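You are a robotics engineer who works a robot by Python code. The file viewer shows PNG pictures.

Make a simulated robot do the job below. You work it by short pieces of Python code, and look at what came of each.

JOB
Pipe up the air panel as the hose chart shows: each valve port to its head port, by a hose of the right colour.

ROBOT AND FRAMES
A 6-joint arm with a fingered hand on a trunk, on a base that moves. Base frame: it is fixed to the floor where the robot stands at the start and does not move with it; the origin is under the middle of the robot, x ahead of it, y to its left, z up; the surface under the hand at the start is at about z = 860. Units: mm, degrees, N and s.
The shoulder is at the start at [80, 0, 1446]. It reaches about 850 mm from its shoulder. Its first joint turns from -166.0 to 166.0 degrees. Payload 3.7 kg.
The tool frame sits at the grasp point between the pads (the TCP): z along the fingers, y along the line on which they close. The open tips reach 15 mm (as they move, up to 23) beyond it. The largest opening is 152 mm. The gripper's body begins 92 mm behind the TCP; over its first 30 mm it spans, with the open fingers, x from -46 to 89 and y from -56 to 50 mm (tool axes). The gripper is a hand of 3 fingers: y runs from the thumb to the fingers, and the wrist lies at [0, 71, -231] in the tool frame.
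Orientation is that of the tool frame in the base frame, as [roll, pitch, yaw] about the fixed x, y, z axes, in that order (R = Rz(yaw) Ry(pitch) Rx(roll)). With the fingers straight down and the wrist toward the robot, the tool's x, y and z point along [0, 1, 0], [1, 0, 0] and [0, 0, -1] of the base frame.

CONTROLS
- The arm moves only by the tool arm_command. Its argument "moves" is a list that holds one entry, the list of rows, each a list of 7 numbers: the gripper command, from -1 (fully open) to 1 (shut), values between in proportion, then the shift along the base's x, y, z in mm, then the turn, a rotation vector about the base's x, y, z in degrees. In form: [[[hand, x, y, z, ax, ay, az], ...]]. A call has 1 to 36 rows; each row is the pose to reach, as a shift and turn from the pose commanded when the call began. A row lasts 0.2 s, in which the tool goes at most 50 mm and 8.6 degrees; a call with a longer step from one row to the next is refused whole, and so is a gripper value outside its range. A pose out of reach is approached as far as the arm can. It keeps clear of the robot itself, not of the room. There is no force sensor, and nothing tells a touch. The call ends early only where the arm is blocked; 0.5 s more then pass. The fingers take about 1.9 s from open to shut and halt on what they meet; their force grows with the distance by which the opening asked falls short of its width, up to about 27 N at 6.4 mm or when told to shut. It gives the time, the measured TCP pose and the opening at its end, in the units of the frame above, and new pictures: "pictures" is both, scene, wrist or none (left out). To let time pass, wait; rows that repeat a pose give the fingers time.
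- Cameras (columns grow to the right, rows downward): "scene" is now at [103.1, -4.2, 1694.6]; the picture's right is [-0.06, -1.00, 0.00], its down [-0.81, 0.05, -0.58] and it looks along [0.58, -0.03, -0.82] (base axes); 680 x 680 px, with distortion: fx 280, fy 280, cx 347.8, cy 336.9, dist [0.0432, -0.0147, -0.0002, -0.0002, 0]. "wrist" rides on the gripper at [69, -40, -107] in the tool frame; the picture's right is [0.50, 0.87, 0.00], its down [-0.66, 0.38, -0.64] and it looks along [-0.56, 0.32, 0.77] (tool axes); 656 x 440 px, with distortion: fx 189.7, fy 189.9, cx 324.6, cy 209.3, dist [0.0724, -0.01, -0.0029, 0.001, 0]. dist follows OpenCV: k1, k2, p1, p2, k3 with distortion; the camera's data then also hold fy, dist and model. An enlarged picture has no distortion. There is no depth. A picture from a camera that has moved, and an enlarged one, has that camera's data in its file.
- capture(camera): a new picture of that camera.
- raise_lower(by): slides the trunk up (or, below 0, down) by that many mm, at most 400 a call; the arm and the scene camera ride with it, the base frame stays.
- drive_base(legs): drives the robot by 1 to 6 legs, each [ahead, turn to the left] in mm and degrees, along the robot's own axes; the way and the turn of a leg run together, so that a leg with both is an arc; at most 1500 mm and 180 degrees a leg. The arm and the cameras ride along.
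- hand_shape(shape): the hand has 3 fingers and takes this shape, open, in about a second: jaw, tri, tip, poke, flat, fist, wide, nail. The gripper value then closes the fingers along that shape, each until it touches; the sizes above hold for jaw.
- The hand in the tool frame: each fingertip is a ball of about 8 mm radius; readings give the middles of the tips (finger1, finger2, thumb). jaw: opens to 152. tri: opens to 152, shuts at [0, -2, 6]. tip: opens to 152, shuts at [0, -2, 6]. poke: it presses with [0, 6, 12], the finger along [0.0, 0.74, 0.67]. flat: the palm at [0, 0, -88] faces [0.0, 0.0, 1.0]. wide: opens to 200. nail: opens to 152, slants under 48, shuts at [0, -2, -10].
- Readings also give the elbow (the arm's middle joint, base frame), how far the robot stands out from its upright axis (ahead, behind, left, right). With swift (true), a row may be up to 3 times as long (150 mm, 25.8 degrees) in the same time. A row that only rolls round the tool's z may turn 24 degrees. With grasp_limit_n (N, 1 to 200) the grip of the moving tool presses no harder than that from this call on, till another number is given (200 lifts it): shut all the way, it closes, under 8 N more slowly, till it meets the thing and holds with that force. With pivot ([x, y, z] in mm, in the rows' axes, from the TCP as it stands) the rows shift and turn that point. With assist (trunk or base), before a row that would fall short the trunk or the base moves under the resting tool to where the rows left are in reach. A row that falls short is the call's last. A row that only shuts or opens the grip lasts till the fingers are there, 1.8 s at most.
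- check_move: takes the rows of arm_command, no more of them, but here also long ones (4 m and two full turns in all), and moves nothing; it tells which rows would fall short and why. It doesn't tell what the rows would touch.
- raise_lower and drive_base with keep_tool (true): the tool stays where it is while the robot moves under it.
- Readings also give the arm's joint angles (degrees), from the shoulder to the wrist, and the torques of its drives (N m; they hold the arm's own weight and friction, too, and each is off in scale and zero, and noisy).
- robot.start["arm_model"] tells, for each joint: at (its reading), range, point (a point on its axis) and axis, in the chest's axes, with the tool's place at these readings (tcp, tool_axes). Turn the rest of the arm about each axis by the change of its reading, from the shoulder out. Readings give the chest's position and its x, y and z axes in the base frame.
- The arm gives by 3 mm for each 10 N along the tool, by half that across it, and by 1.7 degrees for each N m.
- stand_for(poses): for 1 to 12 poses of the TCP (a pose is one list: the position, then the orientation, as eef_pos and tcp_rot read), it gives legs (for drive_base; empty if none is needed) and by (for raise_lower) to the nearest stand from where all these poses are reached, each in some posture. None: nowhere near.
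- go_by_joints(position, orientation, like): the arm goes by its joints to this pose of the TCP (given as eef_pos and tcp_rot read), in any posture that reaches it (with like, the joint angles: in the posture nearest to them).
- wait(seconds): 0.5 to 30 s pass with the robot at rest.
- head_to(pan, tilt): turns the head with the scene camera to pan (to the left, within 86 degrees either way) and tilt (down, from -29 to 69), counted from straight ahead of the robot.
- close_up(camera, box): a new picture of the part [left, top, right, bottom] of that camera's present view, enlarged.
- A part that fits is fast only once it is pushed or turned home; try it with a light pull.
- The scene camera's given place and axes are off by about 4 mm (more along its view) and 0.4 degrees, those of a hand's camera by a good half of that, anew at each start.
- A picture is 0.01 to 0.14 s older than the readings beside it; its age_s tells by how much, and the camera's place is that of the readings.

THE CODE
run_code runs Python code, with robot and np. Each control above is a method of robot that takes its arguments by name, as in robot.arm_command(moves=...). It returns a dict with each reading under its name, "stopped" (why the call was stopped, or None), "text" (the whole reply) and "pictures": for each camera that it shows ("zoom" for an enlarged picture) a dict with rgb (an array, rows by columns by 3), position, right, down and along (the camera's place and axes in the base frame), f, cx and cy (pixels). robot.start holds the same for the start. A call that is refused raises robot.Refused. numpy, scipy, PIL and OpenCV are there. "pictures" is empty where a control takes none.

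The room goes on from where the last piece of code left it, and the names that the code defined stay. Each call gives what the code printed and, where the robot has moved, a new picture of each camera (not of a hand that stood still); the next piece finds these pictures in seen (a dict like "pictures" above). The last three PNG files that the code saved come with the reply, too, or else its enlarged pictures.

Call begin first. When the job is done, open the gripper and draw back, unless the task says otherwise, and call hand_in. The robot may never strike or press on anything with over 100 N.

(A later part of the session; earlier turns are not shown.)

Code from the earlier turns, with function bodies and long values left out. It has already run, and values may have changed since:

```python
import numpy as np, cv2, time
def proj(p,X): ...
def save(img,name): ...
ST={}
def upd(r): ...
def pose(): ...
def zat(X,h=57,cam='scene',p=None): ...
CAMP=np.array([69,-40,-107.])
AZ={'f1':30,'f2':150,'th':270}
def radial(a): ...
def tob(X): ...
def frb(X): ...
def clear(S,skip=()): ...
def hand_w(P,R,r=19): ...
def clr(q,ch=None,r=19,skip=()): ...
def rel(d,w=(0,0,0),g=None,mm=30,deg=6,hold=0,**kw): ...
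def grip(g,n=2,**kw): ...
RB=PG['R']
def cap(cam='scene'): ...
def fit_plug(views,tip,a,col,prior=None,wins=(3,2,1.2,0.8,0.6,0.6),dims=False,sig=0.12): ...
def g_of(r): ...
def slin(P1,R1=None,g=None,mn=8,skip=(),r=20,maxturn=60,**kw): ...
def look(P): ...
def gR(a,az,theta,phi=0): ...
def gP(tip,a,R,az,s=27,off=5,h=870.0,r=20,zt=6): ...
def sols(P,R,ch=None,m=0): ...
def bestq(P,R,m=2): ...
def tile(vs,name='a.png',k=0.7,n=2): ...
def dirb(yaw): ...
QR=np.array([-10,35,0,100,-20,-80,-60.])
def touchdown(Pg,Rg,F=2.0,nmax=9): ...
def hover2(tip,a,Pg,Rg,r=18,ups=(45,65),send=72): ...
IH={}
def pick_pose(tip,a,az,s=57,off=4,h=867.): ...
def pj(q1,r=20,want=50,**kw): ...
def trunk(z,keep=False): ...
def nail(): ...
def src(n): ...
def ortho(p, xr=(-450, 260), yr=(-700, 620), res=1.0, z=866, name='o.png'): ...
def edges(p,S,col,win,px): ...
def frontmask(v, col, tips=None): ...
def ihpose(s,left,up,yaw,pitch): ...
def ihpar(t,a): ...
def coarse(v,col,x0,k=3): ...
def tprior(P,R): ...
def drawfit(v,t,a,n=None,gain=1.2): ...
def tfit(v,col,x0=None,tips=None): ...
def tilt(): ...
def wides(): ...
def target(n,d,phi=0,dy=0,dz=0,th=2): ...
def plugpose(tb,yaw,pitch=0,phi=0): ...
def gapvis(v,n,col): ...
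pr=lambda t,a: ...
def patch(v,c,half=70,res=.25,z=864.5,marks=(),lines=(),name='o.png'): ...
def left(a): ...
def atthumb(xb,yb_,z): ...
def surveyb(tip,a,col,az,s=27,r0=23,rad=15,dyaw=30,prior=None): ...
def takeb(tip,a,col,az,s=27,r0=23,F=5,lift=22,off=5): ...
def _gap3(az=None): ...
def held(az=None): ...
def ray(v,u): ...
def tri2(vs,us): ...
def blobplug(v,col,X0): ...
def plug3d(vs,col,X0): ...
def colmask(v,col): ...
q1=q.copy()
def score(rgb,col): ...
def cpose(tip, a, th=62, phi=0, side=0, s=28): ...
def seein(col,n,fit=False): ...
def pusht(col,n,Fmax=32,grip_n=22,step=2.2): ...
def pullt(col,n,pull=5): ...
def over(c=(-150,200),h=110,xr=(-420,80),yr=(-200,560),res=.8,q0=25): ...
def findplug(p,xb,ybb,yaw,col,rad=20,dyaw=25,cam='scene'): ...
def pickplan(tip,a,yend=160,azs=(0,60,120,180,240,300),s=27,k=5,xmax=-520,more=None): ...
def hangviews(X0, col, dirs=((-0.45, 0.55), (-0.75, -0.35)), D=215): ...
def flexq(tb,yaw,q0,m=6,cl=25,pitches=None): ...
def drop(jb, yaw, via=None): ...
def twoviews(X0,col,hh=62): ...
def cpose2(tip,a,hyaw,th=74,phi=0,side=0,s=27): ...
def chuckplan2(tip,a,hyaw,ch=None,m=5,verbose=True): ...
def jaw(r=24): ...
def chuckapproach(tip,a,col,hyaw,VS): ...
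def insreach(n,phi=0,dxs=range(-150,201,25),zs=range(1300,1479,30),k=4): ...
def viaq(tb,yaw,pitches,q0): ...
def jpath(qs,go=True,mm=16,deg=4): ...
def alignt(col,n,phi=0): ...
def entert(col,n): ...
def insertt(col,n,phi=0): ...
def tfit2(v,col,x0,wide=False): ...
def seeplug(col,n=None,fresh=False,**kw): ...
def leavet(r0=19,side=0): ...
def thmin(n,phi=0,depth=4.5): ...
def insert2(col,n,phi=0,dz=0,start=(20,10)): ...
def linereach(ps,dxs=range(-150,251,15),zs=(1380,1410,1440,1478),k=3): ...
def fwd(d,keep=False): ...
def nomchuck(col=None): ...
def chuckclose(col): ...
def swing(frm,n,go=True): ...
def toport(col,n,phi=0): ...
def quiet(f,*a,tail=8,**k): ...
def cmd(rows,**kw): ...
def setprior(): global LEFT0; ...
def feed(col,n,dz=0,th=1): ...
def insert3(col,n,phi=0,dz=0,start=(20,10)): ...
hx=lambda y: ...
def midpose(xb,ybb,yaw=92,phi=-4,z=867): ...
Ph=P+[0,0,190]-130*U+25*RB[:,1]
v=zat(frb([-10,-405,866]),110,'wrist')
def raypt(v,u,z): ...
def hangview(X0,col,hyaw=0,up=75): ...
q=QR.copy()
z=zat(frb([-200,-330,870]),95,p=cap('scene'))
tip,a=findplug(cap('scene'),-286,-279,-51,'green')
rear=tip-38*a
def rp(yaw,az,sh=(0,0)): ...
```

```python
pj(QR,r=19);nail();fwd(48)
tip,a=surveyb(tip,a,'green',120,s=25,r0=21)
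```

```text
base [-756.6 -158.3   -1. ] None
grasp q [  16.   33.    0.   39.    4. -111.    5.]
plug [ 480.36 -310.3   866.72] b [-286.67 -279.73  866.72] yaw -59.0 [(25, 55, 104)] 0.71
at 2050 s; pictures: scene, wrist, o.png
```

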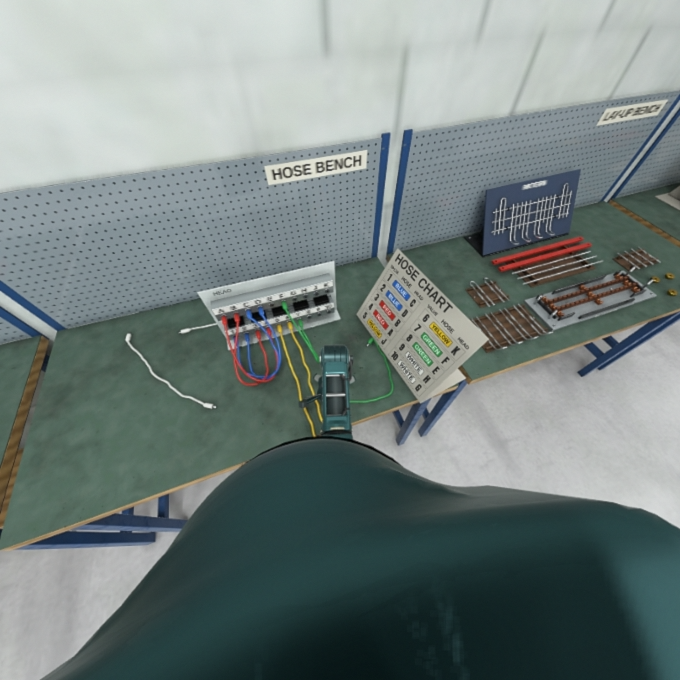

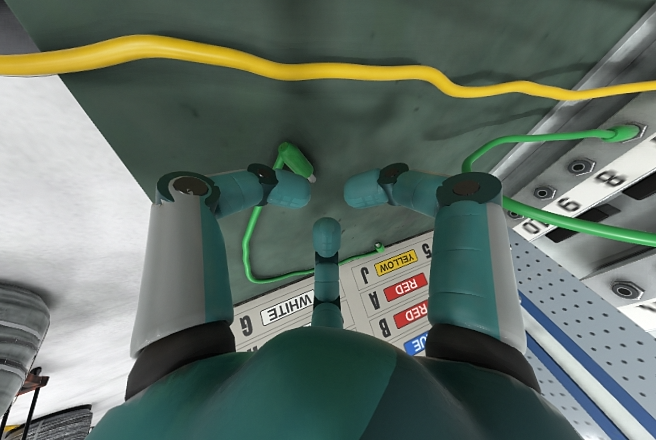

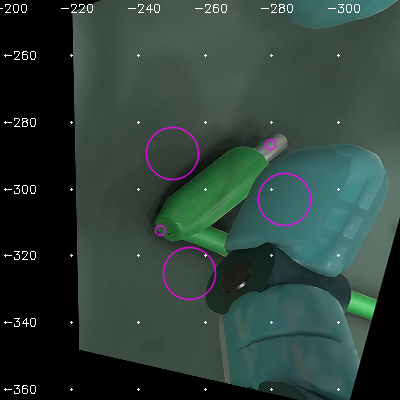

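```python
def hosetrace(v,col,pts,half=14,z=863.5):
    # refine points (bench xy) across the hose; returns refined points
    out=[];m=colmask(v,col);pts=np.array(pts,float)
    for i,p_ in enumerate(pts):
        d=pts[min(i+1,len(pts)-1)]-pts[max(i-1,0)];n=np.array([-d[1],d[0]])/np.linalg.norm(d);ts=np.arange(-half,half,.25)
        X=np.array([frb([*(p_+t*n),z]) for t in ts]);u=proj(v,X).astype(np.float32);s=cv2.remap(m.astype(np.float32),u[None,:,0],u[None,:,1],cv2.INTER_LINEAR)[0]>.5
        out.append((p_+ts[s].mean()*n,s.sum()*.25) if s.sum()>8 else (None,0))
    return out
P,R=midpose(-337,-312,yaw=68,phi=0);print(sols(P,R,m=3))
Ph=P+[0,0,55]+RB@[8,22,0];pj(bestq(Ph,R),r=19,g=g_of(19),want=30);rel([0,0,0],hold=2)
v=zat(frb([-337,-312,866]),100,'wrist');print(hosetrace(v,'green',[(-330,-292),(-337,-312),(-344,-332)]))
patch(v,[-337,-312,866],70,res=.3,marks=[(P+R@(radial(k)*19),8) for k in AZ.values()]);
```

```text
[]
Traceback (most recent call last):
  File "code276", line 10, in <module>
    Ph=P+[0,0,55]+RB@[8,22,0];pj(bestq(Ph,R),r=19,g=g_of(19),want=30);rel([0,0,0],hold=2)
                                 ~~~~~^^^^^^
  File "code55", line 4, in bestq
    if not s: raise Unsafe(f'no ik {aik(P,R)}')
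              ^^^^^^^^^^^^^^^^^^^^^^^^^^^^^^^^^
Unsafe: no ik [array([  19.44,   -0.52,    0.  ,  100.87,   -1.21,  -60.34, -178.15]), array([ 19.44,  -0.52,   0.  , 100.87, 178.79,  60.34,   1.85])]
at 2050 s; pictures: none, as the robot has not moved
```

```python
def midpose(xb,ybb,yaw=92,phi=0,z=867,az=180):
    a_=dirb(yaw);X=frb([xb,ybb,z]);R=gR(a_,az,0,phi);return gP(X+57*a_,a_,R,az,s=57,r=12,h=z,zt=-10,off=4),R
P,R=midpose(-337,-312,yaw=68,az=120);print(sols(P,R,m=3))
Ph=hover2(frb([-337,-312,867])+25*dirb(68),dirb(68),P,R,19,send=50);print(tob(Ph))
pj(bestq(Ph,R),r=19,g=g_of(19),want=30);rel([0,0,0],hold=2)
v=zat(frb([-337,-312,866]),100,'wrist');print(hosetrace(v,'green',[(-330,-292),(-337,-312),(-344,-332)]))
patch(v,[-337,-312,866],70,res=.3,marks=[(P+R@(radial(k)*19),8) for k in AZ.values()]);
```

```text
[array([  13.32,    8.29,    0.  ,   78.12,  -38.46,  -73.08, -105.09])]
[[-338.82 -300.48  902.  ]]
[(array([-330.24, -291.92]), np.float64(6.75)), (array([-337.47, -311.83]), np.float64(6.75)), (array([-344.59, -331.79]), np.float64(6.5))]
at 2057 s; pictures: scene, wrist, o.png
```

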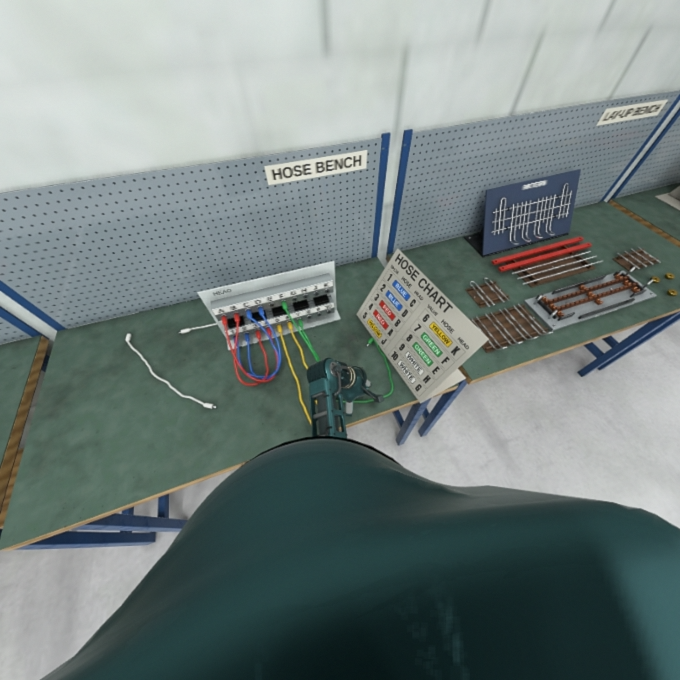

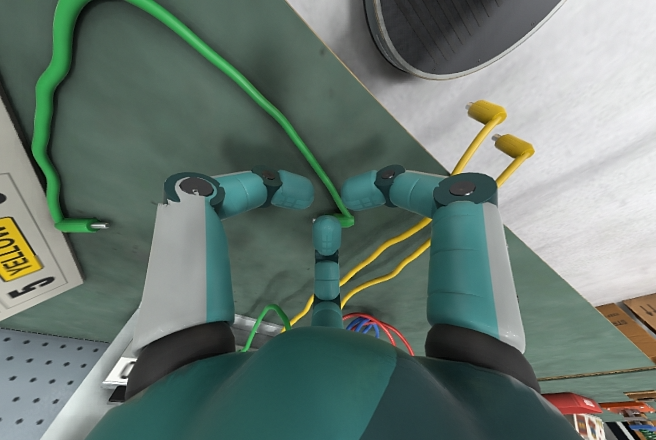

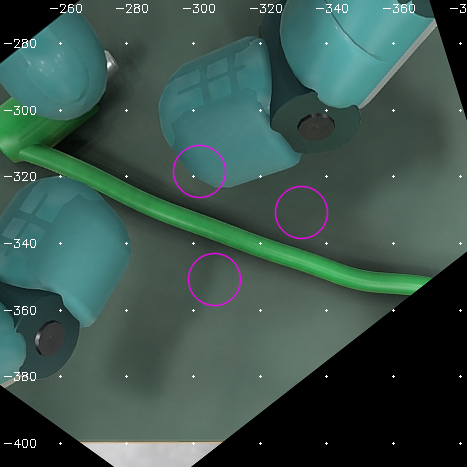

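```python
def pinch(P,R,r0=19):
    slin(P+[0,0,22],R,g=g_of(r0),r=r0,mm=10,mn=1,skip=('table',));touchdown(P,R)
    r=grip(1,n=2,grasp_limit_n=5);print(r['fingertips'],r['grip_width'])
    rel([0,0,10],mm=3.4);grip(1,n=1,grasp_limit_n=9);print(ST['fingertips'],ST['grip_width'])
P,R=midpose(-337.4,-312,yaw=70,az=120);pinch(P,R)
rel([0,0,65],mm=8,hold=3)
z=zat(frb([-320,-270,900]),50,p=cap('scene'));save(z['rgb'],'a.png')
```

```text
touch [(871.4, -0.3), (870.5, -0.5), (869.9, -0.4), (868.4, 2.3)]
[[11.4, 6.3, -9.3], [-9.7, 6.0, -9.3], [0.4, -10.5, -9.2]] 4.7
[[10.1, 6.2, -9.0], [-9.3, 5.0, -9.2], [0.1, -7.9, -9.2]] 0.7
at 2067 s; pictures: scene, wrist, a.png
```

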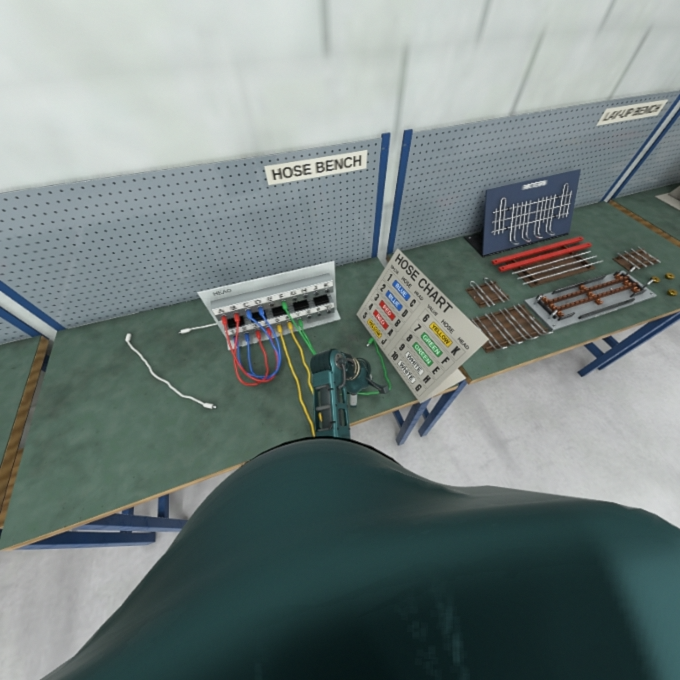

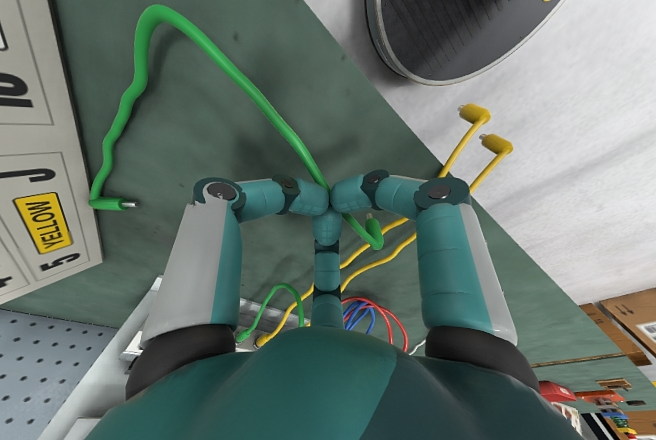

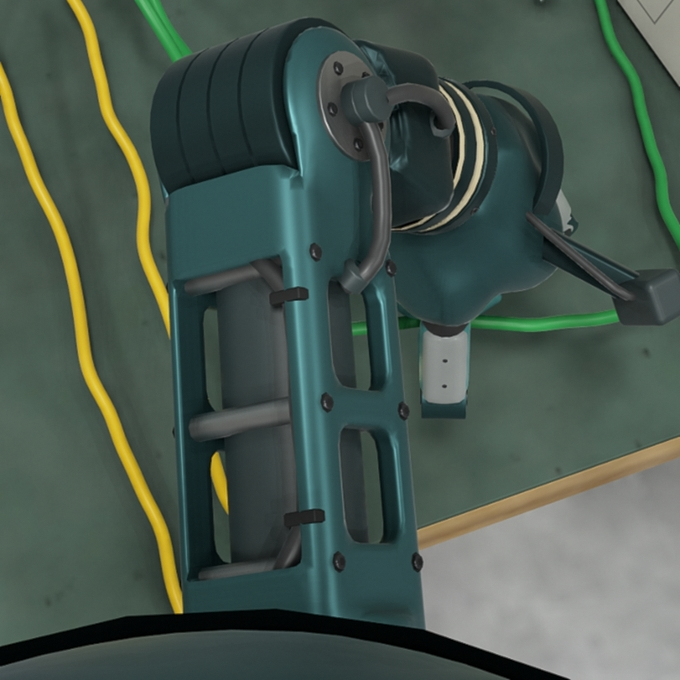

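```python
P,R=pose();slin(P+RB@[50,14,0],R,r=12,mm=8,hold=2)
w=cap('wrist');P,R=pose();ims=[w['rgb']]
rel([0,0,-34],mm=5,hold=2);ims.append(cap('wrist')['rgb'])
d=-dirb(70)
rel(12*d+[0,0,-6],mm=4,hold=1);ims.append(cap('wrist')['rgb'])
rel(16*d+[0,0,-13],mm=4,hold=1);rel(12*d+[0,0,-18],mm=4,hold=2)
tile([i[120:330,250:480] for i in ims],k=1.6,n=3);print(tob(pose()[0]))
```

```text
[[-298.3  -336.87  860.7 ]]
at 2076 s; pictures: scene, wrist, a.png
```

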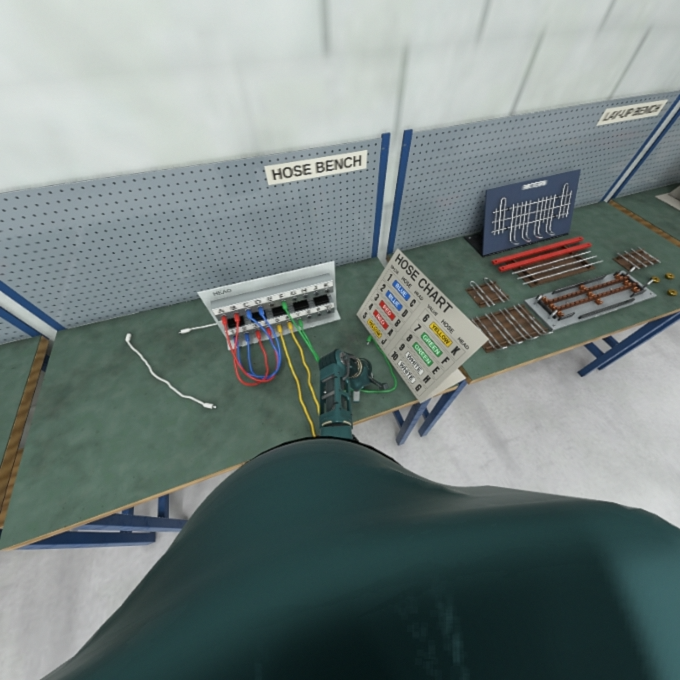

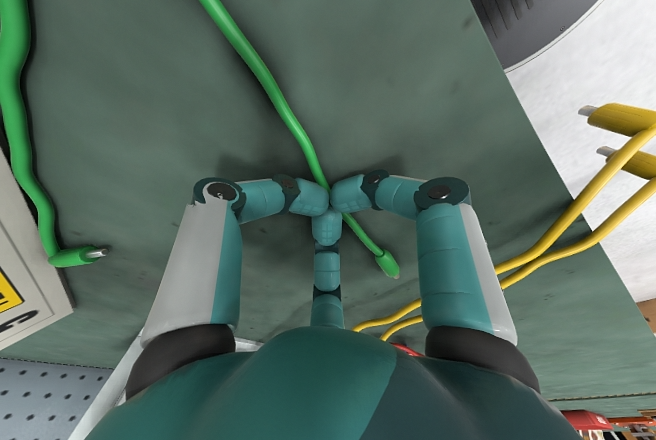

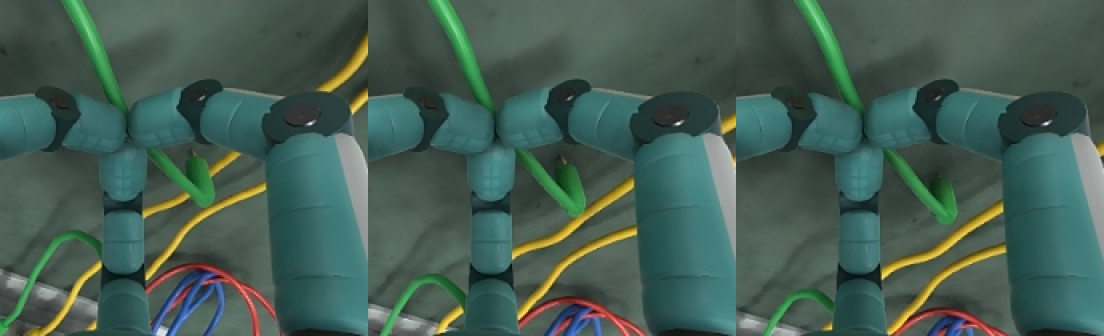

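```python
grip(g_of(19),n=3,grasp_limit_n=200);upd(robot.wait(seconds=1))
rel([0,0,60],mm=10,hold=1)
v=zat(frb([-290,-300,866]),120,'wrist');patch(v,[-290,-300,866],100,res=.4);
```

```text
at 2080 s; pictures: scene, wrist, o.png
```

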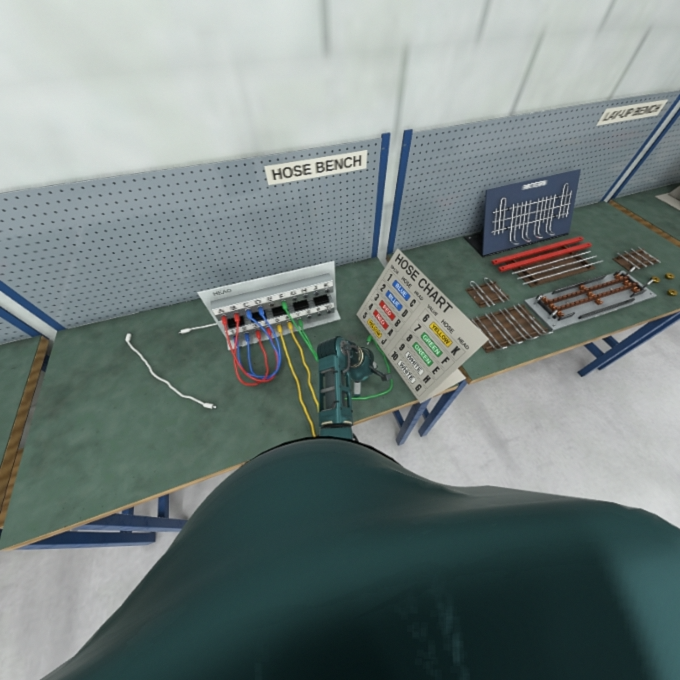

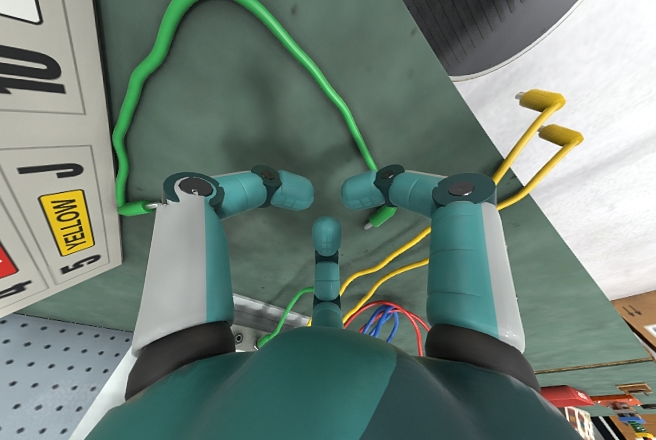

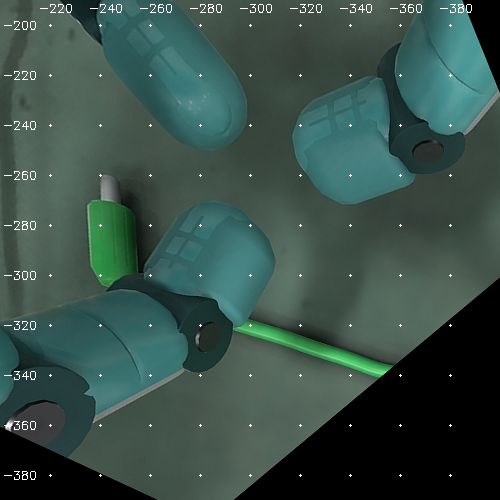

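```python
for az in (0,60):
    print(az);linereach([midpose(-323,-310,72,az=az),midpose(-330,-330,125,az=az,z=900),midpose(-300,-355,172,az=az,z=885),midpose(-370,-345,175,az=az)],k=2,dxs=range(-100,101,15))
nomchuck('green')
for phi in (-60,-30,0,30,60):
    P,R=target('8',-12,phi,th=0);c=clear(hand_w(P,R,13));k=min(c,key=c.get)
    print('phi',phi,k,round(c[k],1),'table',round(c['table']),'cam',tob(P+R@CAMP).round(),'wrist',tob(P+R@[0,71,-231]).round());insreach('8',phi,k=1)
print(ST['trunk travel left (down, up)'])
```

```text
0
(np.float64(-5.7), 5, 1478, 6, [[21.0, 35.0, 32.0, -3.0, -108.0, -4.0], [16.0, 23.0, 62.0, -33.0, -109.0, -57.0], [17.0, 19.0, 65.0, -40.0, -79.0, -94.0], [19.0, 6.0, 80.0, -40.0, -77.0, -99.0]])
60
(np.float64(-0.8), -70, 1440, 4, [[11.0, 40.0, 33.0, -32.0, -97.0, -51.0], [13.0, 21.0, 73.0, -38.0, -81.0, -108.0], [21.0, 22.0, 69.0, -13.0, -53.0, -160.0], [24.0, 9.0, 84.0, -8.0, -54.0, -168.0]])
(np.float64(-0.5), -100, 1410, 6, [[11.0, 49.0, 20.0, -31.0, -95.0, -49.0], [12.0, 27.0, 71.0, -38.0, -84.0, -109.0], [19.0, 27.0, 67.0, -13.0, -56.0, -159.0], [22.0, 14.0, 84.0, -9.0, -59.0, -166.0]])
phi -60 table -0.0 table 0 cam [[-124. -186.  889.]] wrist [[-248. -243. 1006.]]
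(-16.2, 0, 1360, 26, [12.0, 14.0, 80.0, 7.0, -48.0, -10.0], [10.0, 30.0, 51.0, 7.0, -34.0, -9.0])
phi -30 table 10.1 table 10 cam [[-124. -180.  934.]] wrist [[-248. -288. 1007.]]
(-16.2, 0, 1360, 24, [18.0, 16.0, 77.0, 37.0, -56.0, -11.0], [15.0, 33.0, 46.0, 44.0, -43.0, -21.0])
phi 0 vports 23.2 table 32 cam [[-124. -197.  975.]] wrist [[-248. -327.  984.]]
(-15.2, 0, 1330, 21, [23.0, 19.0, 75.0, 62.0, -66.0, -4.0], [20.0, 36.0, 42.0, 70.0, -56.0, -19.0])
phi 30 table 10.1 table 10 cam [[-124. -233. 1003.]] wrist [[-248. -350.  945.]]
(-11.7, 25, 1300, 24, [28.0, 17.0, 76.0, 85.0, -72.0, 8.0], [23.0, 32.0, 47.0, 90.0, -67.0, -7.0])
phi 60 table -4.0 table -4 cam [[-124. -277. 1009.]] wrist [[-248. -350.  900.]]
(np.float64(-7.5), 50, 1300, 18, [29.0, 14.0, 71.0, 109.0, -73.0, 15.0], [25.0, 31.0, 38.0, 115.0, -75.0, -2.0])
[-833.0, 7.0]
at 2080 s; pictures: none, as the robot has not moved
```

```python
IH.clear()
P,R=midpose(-324,-312,yaw=73,az=0);print(sols(P,R,m=3))
Ph=P+[0,0,38]+RB@[-6,14,0];print(sols(Ph,R,m=2))
q0=np.array(ST['joint angles']);q1=bestq(Ph,R,1)
rel([0,0,25],mm=12);pj(q1,r=19,g=g_of(19),want=20);rel([0,0,0],hold=2)
v=zat(frb([-324,-312,866]),100,'wrist');print(hosetrace(v,'green',[(-318,-292),(-324,-312),(-330,-332)]))
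patch(v,[-324,-312,866],70,res=.3,marks=[(P+R@(radial(k)*19),8) for k in AZ.values()]);
```

```text
[array([  21.41,   35.89,    0.  ,   32.04,   -3.6 , -107.78,   -5.2 ])]
[]
Traceback (most recent call last):
  File "code282", line 4, in <module>
    q0=np.array(ST['joint angles']);q1=bestq(Ph,R,1)
                                       ~~~~~^^^^^^^^
  File "code55", line 4, in bestq
    if not s: raise Unsafe(f'no ik {aik(P,R)}')
              ^^^^^^^^^^^^^^^^^^^^^^^^^^^^^^^^^
Unsafe: no ik [array([  20.04,   27.93,    0.  ,   55.74,   -3.06, -123.57,   -4.74]), array([ 20.04,  27.93,   0.  ,  55.74, 176.94, 123.57, 175.26])]
at 2080 s; pictures: none, as the robot has not moved
```

```python
az=60
o=linereach([midpose(-324,-312,73,az=az),midpose(-324,-312,73,az=az,z=900),midpose(-320,-330,115,az=az,z=900),midpose(-300,-365,160,az=az,z=885),midpose(-372,-350,162,az=az)],k=3,dxs=range(-100,101,15))
```

```text
(np.float64(-10.6), -40, 1478, 12, [[12.0, 35.0, 34.0, -32.0, -93.0, -51.0], [12.0, 30.0, 50.0, -33.0, -103.0, -57.0], [13.0, 21.0, 66.0, -40.0, -81.0, -95.0], [22.0, 19.0, 65.0, -23.0, -50.0, -143.0], [25.0, 6.0, 80.0, -19.0, -49.0, -150.0]])
(np.float64(-9.1), -25, 1478, 10, [[13.0, 29.0, 43.0, -33.0, -96.0, -53.0], [13.0, 26.0, 57.0, -34.0, -105.0, -59.0], [14.0, 18.0, 71.0, -40.0, -82.0, -96.0], [23.0, 16.0, 69.0, -22.0, -51.0, -145.0], [26.0, 4.0, 83.0, -18.0, -50.0, -152.0]])
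(np.float64(-8.1), -10, 1478, 9, [[13.0, 25.0, 51.0, -33.0, -99.0, -56.0], [13.0, 23.0, 62.0, -34.0, -106.0, -61.0], [14.0, 15.0, 75.0, -40.0, -83.0, -98.0], [23.0, 14.0, 73.0, -21.0, -52.0, -147.0], [27.0, 1.0, 85.0, -17.0, -50.0, -153.0]])
at 2080 s; pictures: none, as the robot has not moved
```

```python
rel([0,0,25],mm=12);fwd(-38)
P,R=midpose(-324,-312,yaw=73,az=60)
Ph=P+[0,0,40]+RB@[0,0,0]
pj(bestq(Ph,R,1),r=19,g=g_of(19),want=20);rel([0,0,0],hold=2)
v=zat(frb([-324,-312,866]),100,'wrist');print(hosetrace(v,'green',[(-318,-292),(-324,-312),(-330,-332)]))
patch(v,[-324,-312,866],70,res=.3,marks=[(P+R@(radial(k)*19),8) for k in AZ.values()]);
```

```text
base [-793.3 -157.7   -0.8] None
[(array([-319.56, -291.53]), np.float64(2.5)), (array([-323.99, -312.  ]), np.float64(7.25)), (array([-331.92, -331.43]), np.float64(5.25))]
at 2085 s; pictures: scene, wrist, o.png
```

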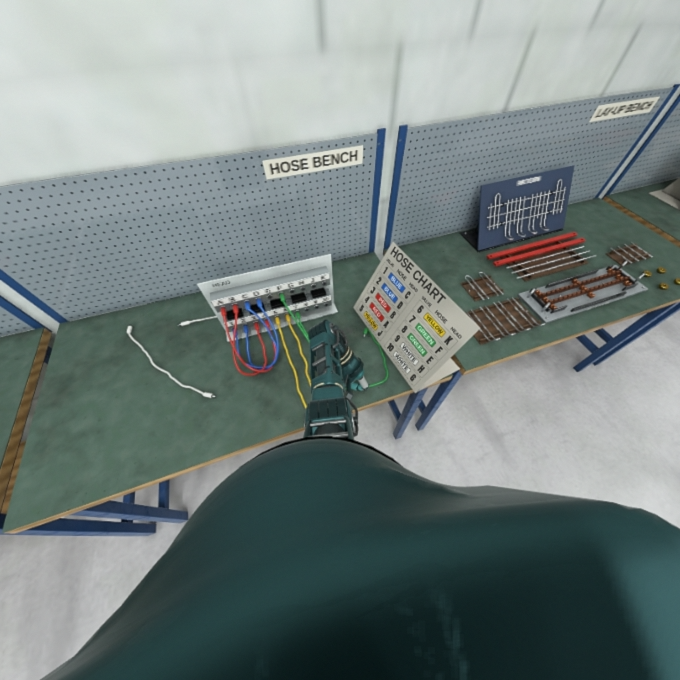

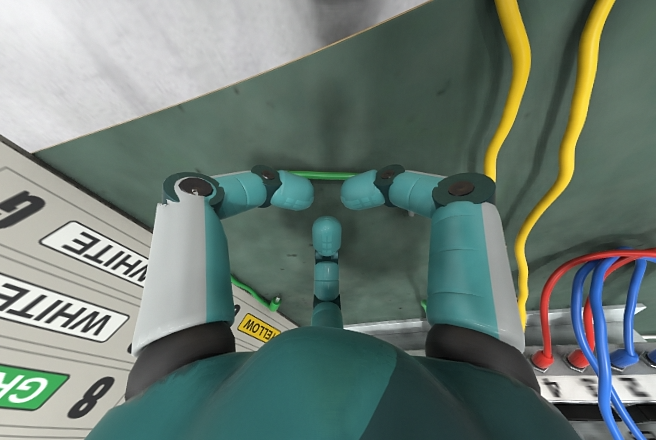

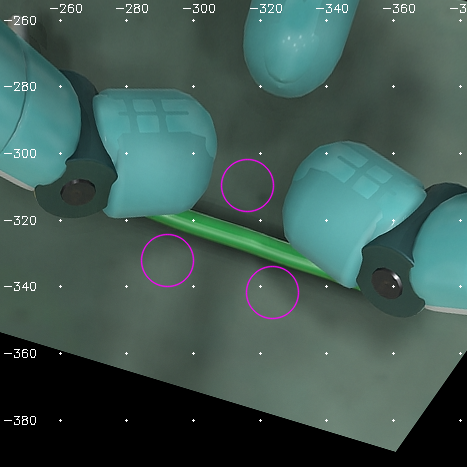

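```python
P,R=midpose(-324,-312,yaw=72,az=60);pinch(P,R)
rel([0,0,35],mm=8)
for w_ in ((-322,-325,105,912),(-305,-350,135,912),(-280,-368,160,905)):
    slin(*midpose(w_[0],w_[1],w_[2],az=60,z=w_[3]),r=12,mm=8,deg=4)
rel([0,0,0],hold=3);w1=cap('wrist')
slin(*midpose(-366,-352,165,az=60,z=890),r=12,mm=8,deg=4,hold=3)
save(w1['rgb'],'a.png')
```

```text
touch [(871.0, -0.8), (868.7, -0.1), (867.4, -0.1), (867.1, 2.1)]
[[9.7, 6.7, -8.7], [-11.0, 6.0, -9.5], [0.0, -11.4, -9.2]] 5.2
[[6.5, 4.1, -8.4], [-11.0, 6.0, -9.5], [-0.6, -8.9, -9.0]] 0.5
at 2105 s; pictures: scene, wrist, a.png
```

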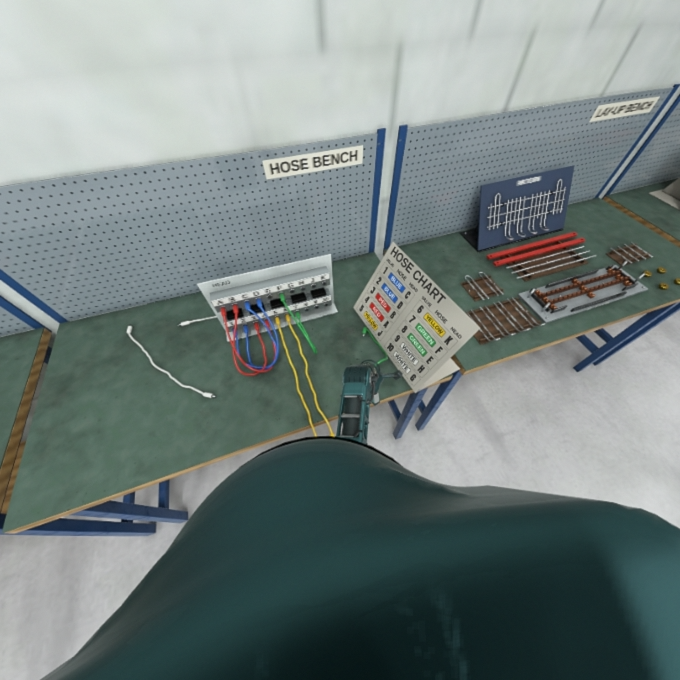

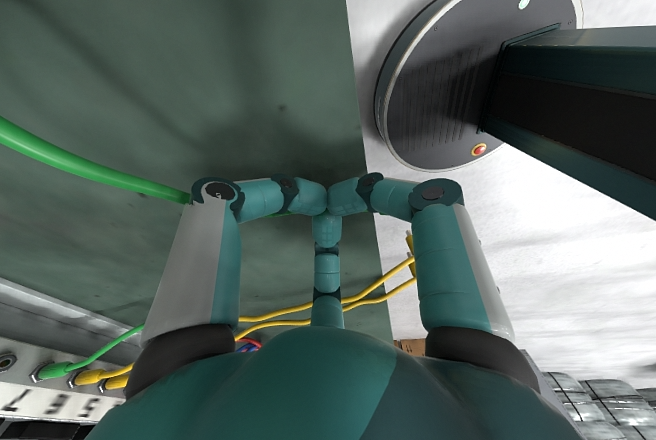

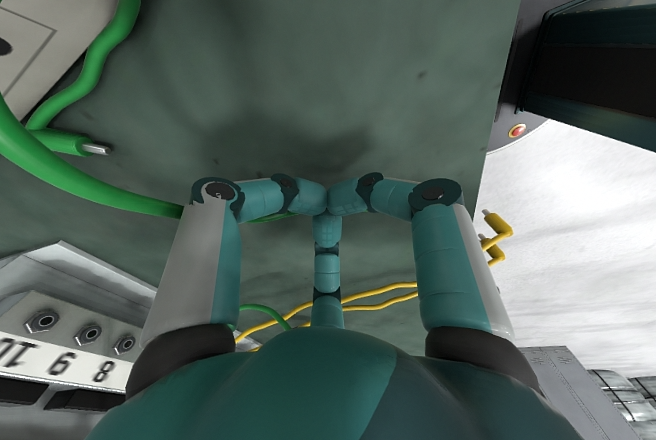

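```python
z=zat(frb([-300,-400,880]),70,p=cap('scene'));save(z['rgb'],'a.png');print(ST['fingertips'],tob(pose()[0]))
```

```text
[[6.5, 4.1, -8.4], [-10.9, 6.0, -8.9], [-0.6, -8.9, -9.0]] [[-366.84 -354.7   878.4 ]]
at 2105 s; pictures: a.png
```

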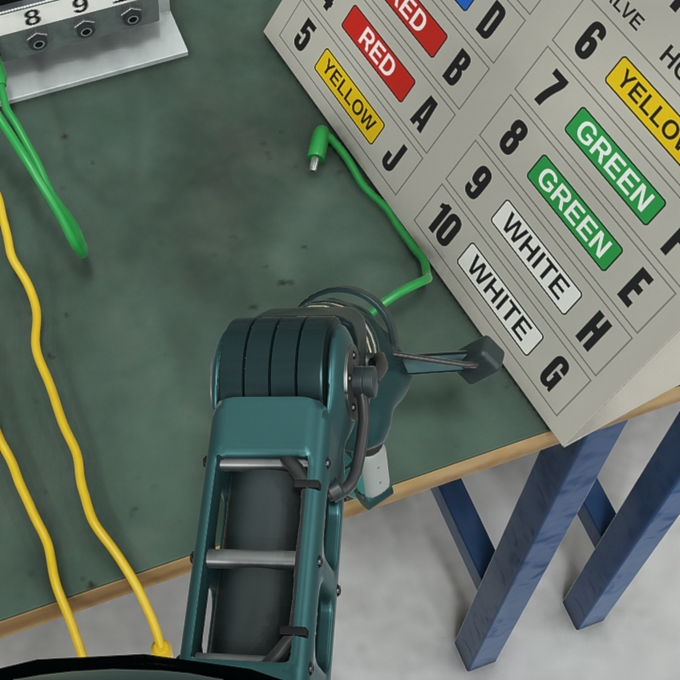

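```python
ps=[midpose(x_,y_,yw,az=60,z=z_) for x_,y_,yw,z_ in ((-340,-365,165,1000),(-270,-375,168,1120),(-190,-378,170,1190))]
for p_ in ps: print([ (q.round(),clr(q,r=12)) for q in sols(*p_,m=2)[:1]])
```

```text
[(array([  26.,   12.,    0.,  102.,  -12.,  -76., -163.]), (np.float64(132.0), 'table'))]
[(array([  23.,   31.,    0.,  100.,  -11.,  -92., -166.]), (np.float64(187.9), 'chart'))]
[(array([  20.,   48.,    0.,   82.,  -12.,  -91., -165.]), (np.float64(209.3), 'hblock'))]
at 2105 s; pictures: none, as the robot has not moved
```

```python
for p_ in ps: slin(*p_,r=12,mm=12,deg=4)
rel([0,0,0],hold=4)
z=zat(frb([-150,-400,950]),90,p=cap('scene'));save(z['rgb'],'a.png')
```

```text
at 2114 s; pictures: scene, wrist, a.png
```

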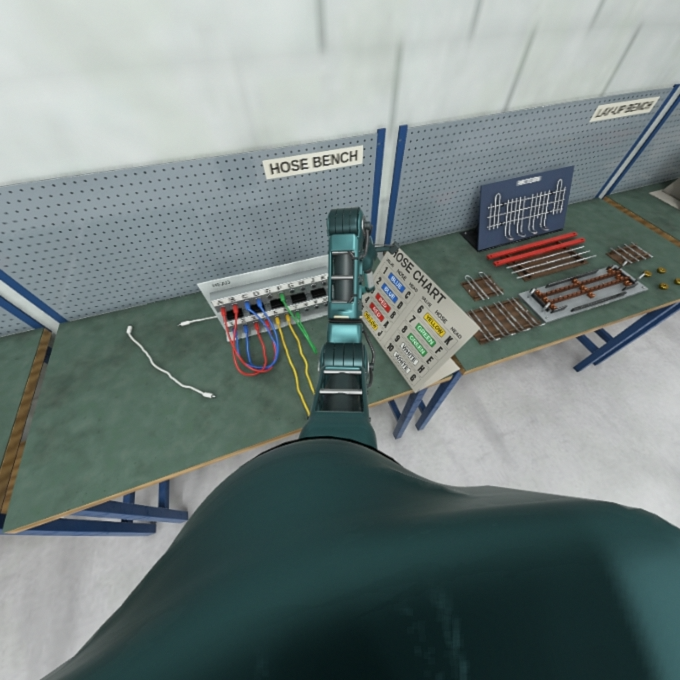

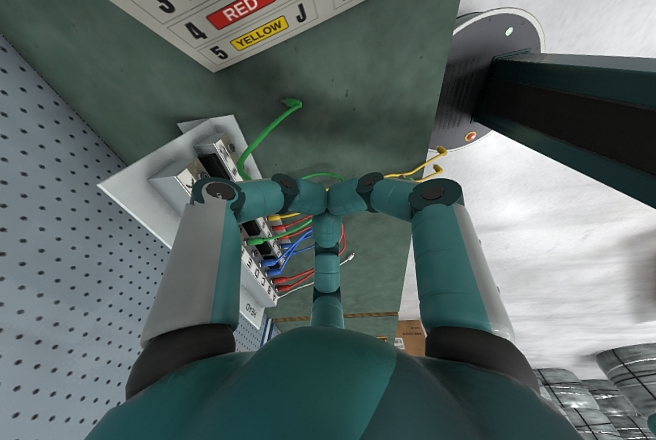

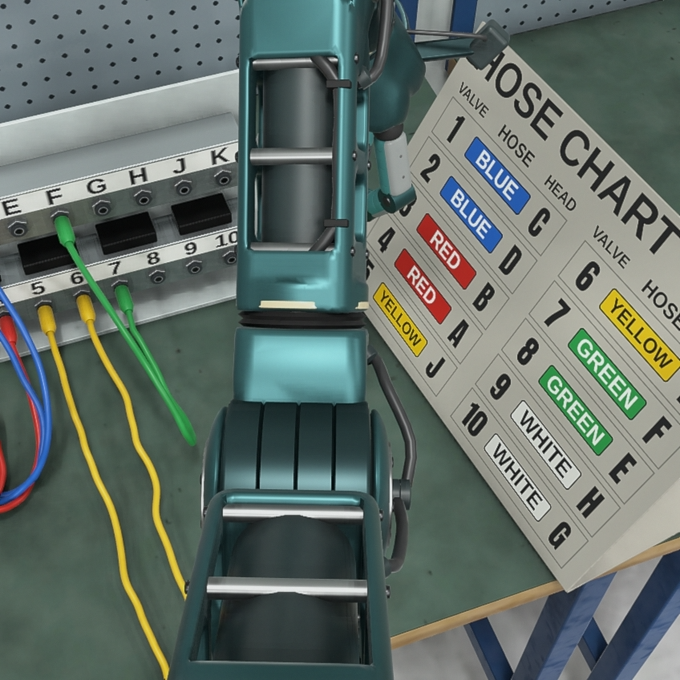

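```python
for x_,y_,yw,z_ in ((-135,-375,170,1225),(-125,-375,170,1180)):
    slin(*midpose(x_,y_,yw,az=60,z=z_),r=12,mm=10,deg=4,hold=3)
w1=cap('wrist')
for x_,y_,yw,z_ in ((-190,-372,170,1090),(-270,-365,168,990),(-330,-358,166,925),(-366,-352,165,886)):
    slin(*midpose(x_,y_,yw,az=60,z=z_),r=12,mm=10,deg=4)
rel([0,0,0],hold=3)
z=zat(frb([-250,-380,880]),90,p=cap('scene'));tile([w1['rgb'],cv2.resize(z['rgb'],(440,440))],k=1)
```

```text
at 2130 s; pictures: scene, wrist, a.png
```

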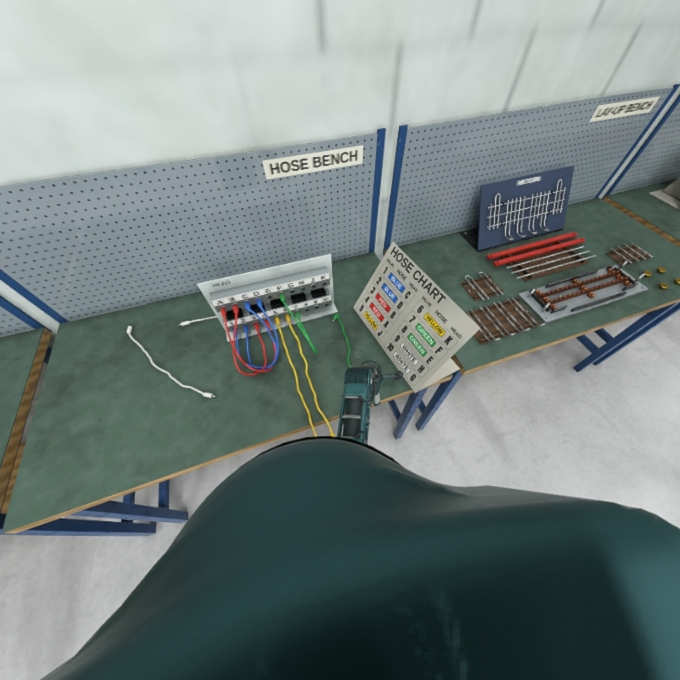

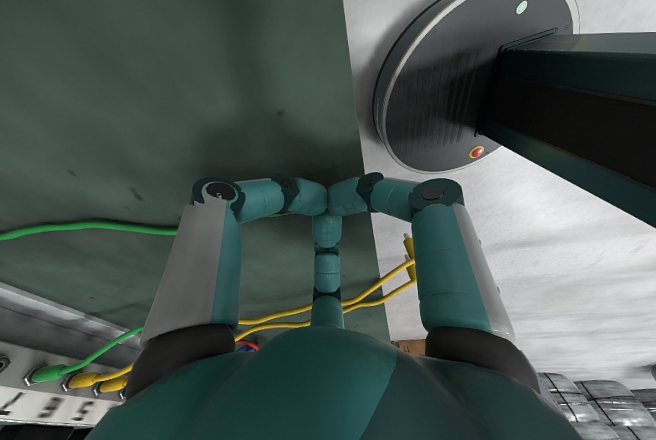

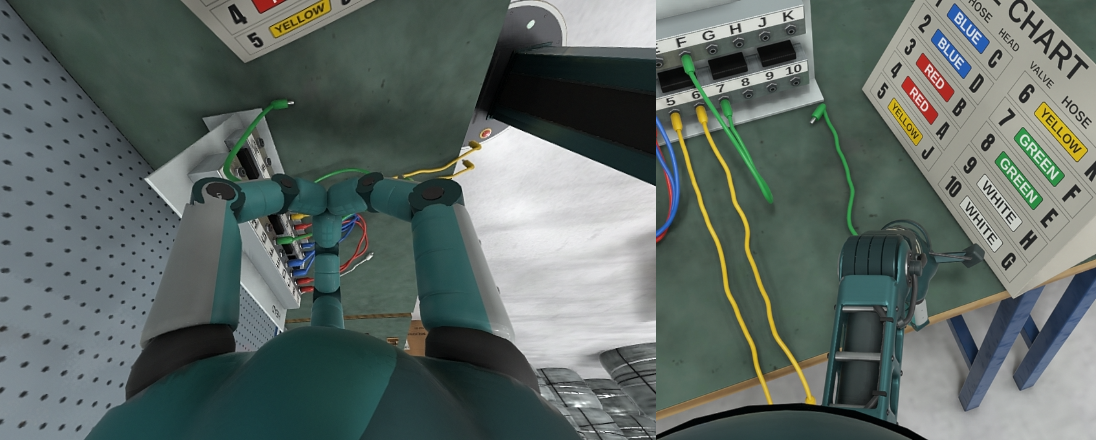

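```python
slin(*midpose(-368,-352,165,az=60,z=871),r=12,mm=5,mn=1,hold=1)
grip(g_of(19),n=3,grasp_limit_n=200);upd(robot.wait(seconds=1))
rel([0,0,45],mm=8);P,R=pose();slin(P+RB@[30,0,90],R,r=19,mm=20,hold=2)
```

```text
at 2137 s; pictures: scene, wrist
```

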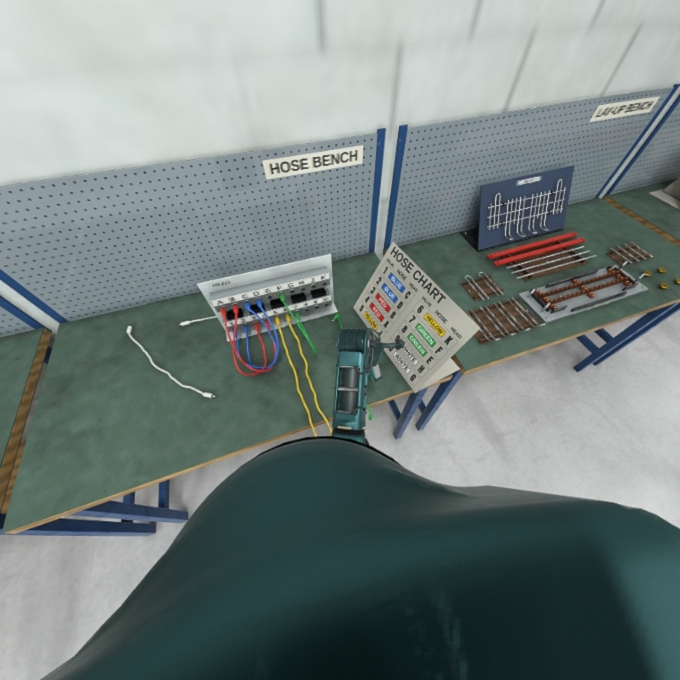

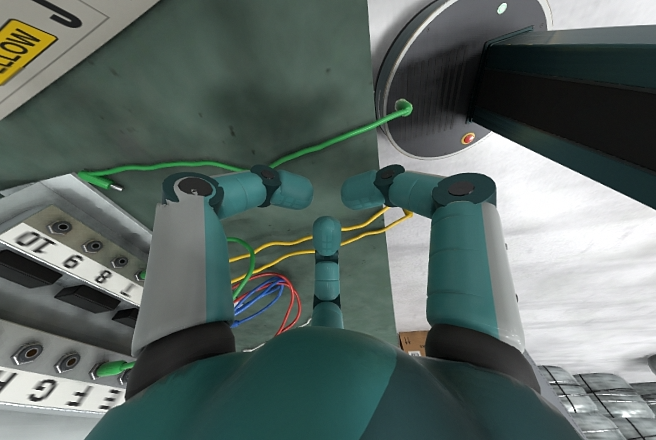

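```python
w=cap('wrist');u=np.array([[[404.,106]]])
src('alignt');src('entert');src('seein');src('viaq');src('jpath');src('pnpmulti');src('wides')
nomchuck('green')
for phi in (35,40,45,50,55):
  for th in (0,3):
    P,R=target('8',-12,phi,th=th);c=clear(hand_w(P,R,13));k=min(c,key=c.get)
    print('phi',phi,'th',th,k,round(c[k],1),'table',round(c['table']),'cam',tob(P+R@CAMP).round(),'wrist',tob(P+R@[0,71,-231]).round())
```

```text
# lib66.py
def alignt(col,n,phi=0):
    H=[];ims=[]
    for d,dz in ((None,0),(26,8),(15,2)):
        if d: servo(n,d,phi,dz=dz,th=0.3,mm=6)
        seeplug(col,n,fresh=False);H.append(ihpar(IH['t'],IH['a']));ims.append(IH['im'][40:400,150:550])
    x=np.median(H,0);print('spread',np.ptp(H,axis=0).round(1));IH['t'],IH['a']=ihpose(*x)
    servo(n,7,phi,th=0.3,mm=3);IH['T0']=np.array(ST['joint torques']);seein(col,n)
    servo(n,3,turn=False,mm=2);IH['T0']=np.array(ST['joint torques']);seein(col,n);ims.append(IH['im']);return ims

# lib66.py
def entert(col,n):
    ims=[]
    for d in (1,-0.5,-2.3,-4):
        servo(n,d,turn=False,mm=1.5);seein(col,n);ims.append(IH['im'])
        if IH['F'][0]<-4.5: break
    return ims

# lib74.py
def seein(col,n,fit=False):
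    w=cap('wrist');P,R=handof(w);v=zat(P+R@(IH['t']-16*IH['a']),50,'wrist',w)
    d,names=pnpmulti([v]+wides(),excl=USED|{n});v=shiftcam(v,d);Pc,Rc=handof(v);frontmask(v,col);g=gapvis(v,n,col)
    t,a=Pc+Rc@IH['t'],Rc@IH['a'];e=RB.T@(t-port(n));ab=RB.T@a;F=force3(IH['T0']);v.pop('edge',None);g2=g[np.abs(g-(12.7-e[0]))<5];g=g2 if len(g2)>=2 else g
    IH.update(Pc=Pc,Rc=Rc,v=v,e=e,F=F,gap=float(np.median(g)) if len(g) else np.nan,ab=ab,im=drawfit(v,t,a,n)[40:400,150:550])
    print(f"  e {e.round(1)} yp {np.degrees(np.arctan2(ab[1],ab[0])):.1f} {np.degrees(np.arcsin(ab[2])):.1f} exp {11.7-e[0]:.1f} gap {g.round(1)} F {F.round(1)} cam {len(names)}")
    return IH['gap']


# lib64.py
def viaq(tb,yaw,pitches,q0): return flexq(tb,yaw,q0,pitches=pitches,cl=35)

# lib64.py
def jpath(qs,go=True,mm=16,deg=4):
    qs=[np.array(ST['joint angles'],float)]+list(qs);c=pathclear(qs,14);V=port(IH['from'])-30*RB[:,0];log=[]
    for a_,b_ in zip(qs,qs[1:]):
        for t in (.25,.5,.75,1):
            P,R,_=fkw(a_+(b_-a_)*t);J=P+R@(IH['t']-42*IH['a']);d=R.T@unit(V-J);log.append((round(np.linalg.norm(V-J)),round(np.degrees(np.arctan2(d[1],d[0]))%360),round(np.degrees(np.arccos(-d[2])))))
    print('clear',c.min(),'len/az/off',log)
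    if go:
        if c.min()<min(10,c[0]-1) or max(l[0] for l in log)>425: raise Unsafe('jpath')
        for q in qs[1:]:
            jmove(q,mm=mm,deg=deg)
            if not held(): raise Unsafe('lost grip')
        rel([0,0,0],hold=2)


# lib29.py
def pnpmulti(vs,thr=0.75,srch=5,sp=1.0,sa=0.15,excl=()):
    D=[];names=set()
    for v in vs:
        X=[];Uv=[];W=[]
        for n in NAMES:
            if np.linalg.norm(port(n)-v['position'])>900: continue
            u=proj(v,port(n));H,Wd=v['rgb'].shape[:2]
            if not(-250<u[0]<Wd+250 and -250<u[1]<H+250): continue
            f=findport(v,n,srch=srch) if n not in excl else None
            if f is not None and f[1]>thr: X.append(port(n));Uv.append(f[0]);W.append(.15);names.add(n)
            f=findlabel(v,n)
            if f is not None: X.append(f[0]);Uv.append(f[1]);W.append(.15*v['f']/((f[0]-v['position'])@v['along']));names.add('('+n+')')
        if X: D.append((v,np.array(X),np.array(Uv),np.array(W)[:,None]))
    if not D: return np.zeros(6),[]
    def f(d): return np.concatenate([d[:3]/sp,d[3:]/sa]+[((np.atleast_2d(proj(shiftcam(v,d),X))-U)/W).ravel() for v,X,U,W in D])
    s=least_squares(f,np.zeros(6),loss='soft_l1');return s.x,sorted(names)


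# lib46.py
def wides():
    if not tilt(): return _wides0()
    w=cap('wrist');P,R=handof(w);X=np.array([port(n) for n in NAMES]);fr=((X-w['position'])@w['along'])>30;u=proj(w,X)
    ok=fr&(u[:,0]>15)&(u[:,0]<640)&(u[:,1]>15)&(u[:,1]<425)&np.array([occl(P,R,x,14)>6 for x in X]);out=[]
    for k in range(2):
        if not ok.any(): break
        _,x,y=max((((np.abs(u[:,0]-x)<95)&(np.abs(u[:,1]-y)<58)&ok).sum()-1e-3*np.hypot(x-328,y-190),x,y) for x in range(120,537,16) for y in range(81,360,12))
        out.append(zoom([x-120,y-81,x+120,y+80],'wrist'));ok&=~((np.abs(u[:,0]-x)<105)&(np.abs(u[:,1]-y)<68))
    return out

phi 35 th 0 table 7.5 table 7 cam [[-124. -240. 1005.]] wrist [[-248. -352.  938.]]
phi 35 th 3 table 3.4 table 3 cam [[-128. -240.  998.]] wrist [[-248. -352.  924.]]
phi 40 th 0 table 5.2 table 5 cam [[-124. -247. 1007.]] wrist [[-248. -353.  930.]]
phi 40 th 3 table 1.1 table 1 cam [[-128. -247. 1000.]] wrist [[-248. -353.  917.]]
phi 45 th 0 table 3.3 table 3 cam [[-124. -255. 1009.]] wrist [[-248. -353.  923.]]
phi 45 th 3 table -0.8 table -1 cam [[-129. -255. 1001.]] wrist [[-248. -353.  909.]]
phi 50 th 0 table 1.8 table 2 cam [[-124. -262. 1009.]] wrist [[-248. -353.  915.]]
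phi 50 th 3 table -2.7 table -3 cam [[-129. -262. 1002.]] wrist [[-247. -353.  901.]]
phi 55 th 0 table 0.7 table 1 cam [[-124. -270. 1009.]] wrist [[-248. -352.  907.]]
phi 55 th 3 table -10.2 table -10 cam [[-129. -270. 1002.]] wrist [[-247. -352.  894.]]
at 2137 s; pictures: none, as the robot has not moved
```

```python
z=zat(frb([-432,-350,838]),40,'wrist');m=colmask(z,'green');c_,d_,L_=blobplug(z,'green',frb([-432,-352,838]));X0=raypt(z,c_,840);print(tob(X0))
pj(QR,r=19);jaw();nomchuck('green')
def hangview(X0,col,hyaw=0,up=75):
    dn=np.array([0,0,-1.]);b=chuckplan2(X0+24*dn,dn,hyaw);Pg,Rg=cpose2(X0+24*dn,dn,hyaw,*b[1:4]);Ph=Pg-up*Rg[:,2]
    pj(bestq(Ph,Rg),r=28,want=30,g=g_of(28));rel([0,0,0],hold=2)
    v=zat(X0,62,'wrist');c,_,_=blobplug(v,col,X0);X1=raypt(v,c,X0[2]);print('wrist says',tob(X1))
    t,a,info=fit_plug([v],X1+26*dn,dn,col,wins=(5,4,3,2,1.2,.8),prior=lambda t,x:np.r_[(t[2]-X1[2]+26)/4,(x-dn)*20]);print(tob(t),a,info);save(drawfit(v,t,a),'b.png');return t,a
tip,a=hangview(X0,'green',hyaw=10)
```

```text
[[-437.43 -347.61  840.  ]]
chuck (4.2, 67, 0, 0, array([  46.,  -13.,   92., -155.,   27.,   -6.]))
wrist says [[-431.75 -349.34  840.  ]]
[[-432.64 -349.87  814.79]] [ 0.01  0.   -1.  ] [(21, 70, 95)]
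at 2155 s; pictures: scene, wrist, b.png
```

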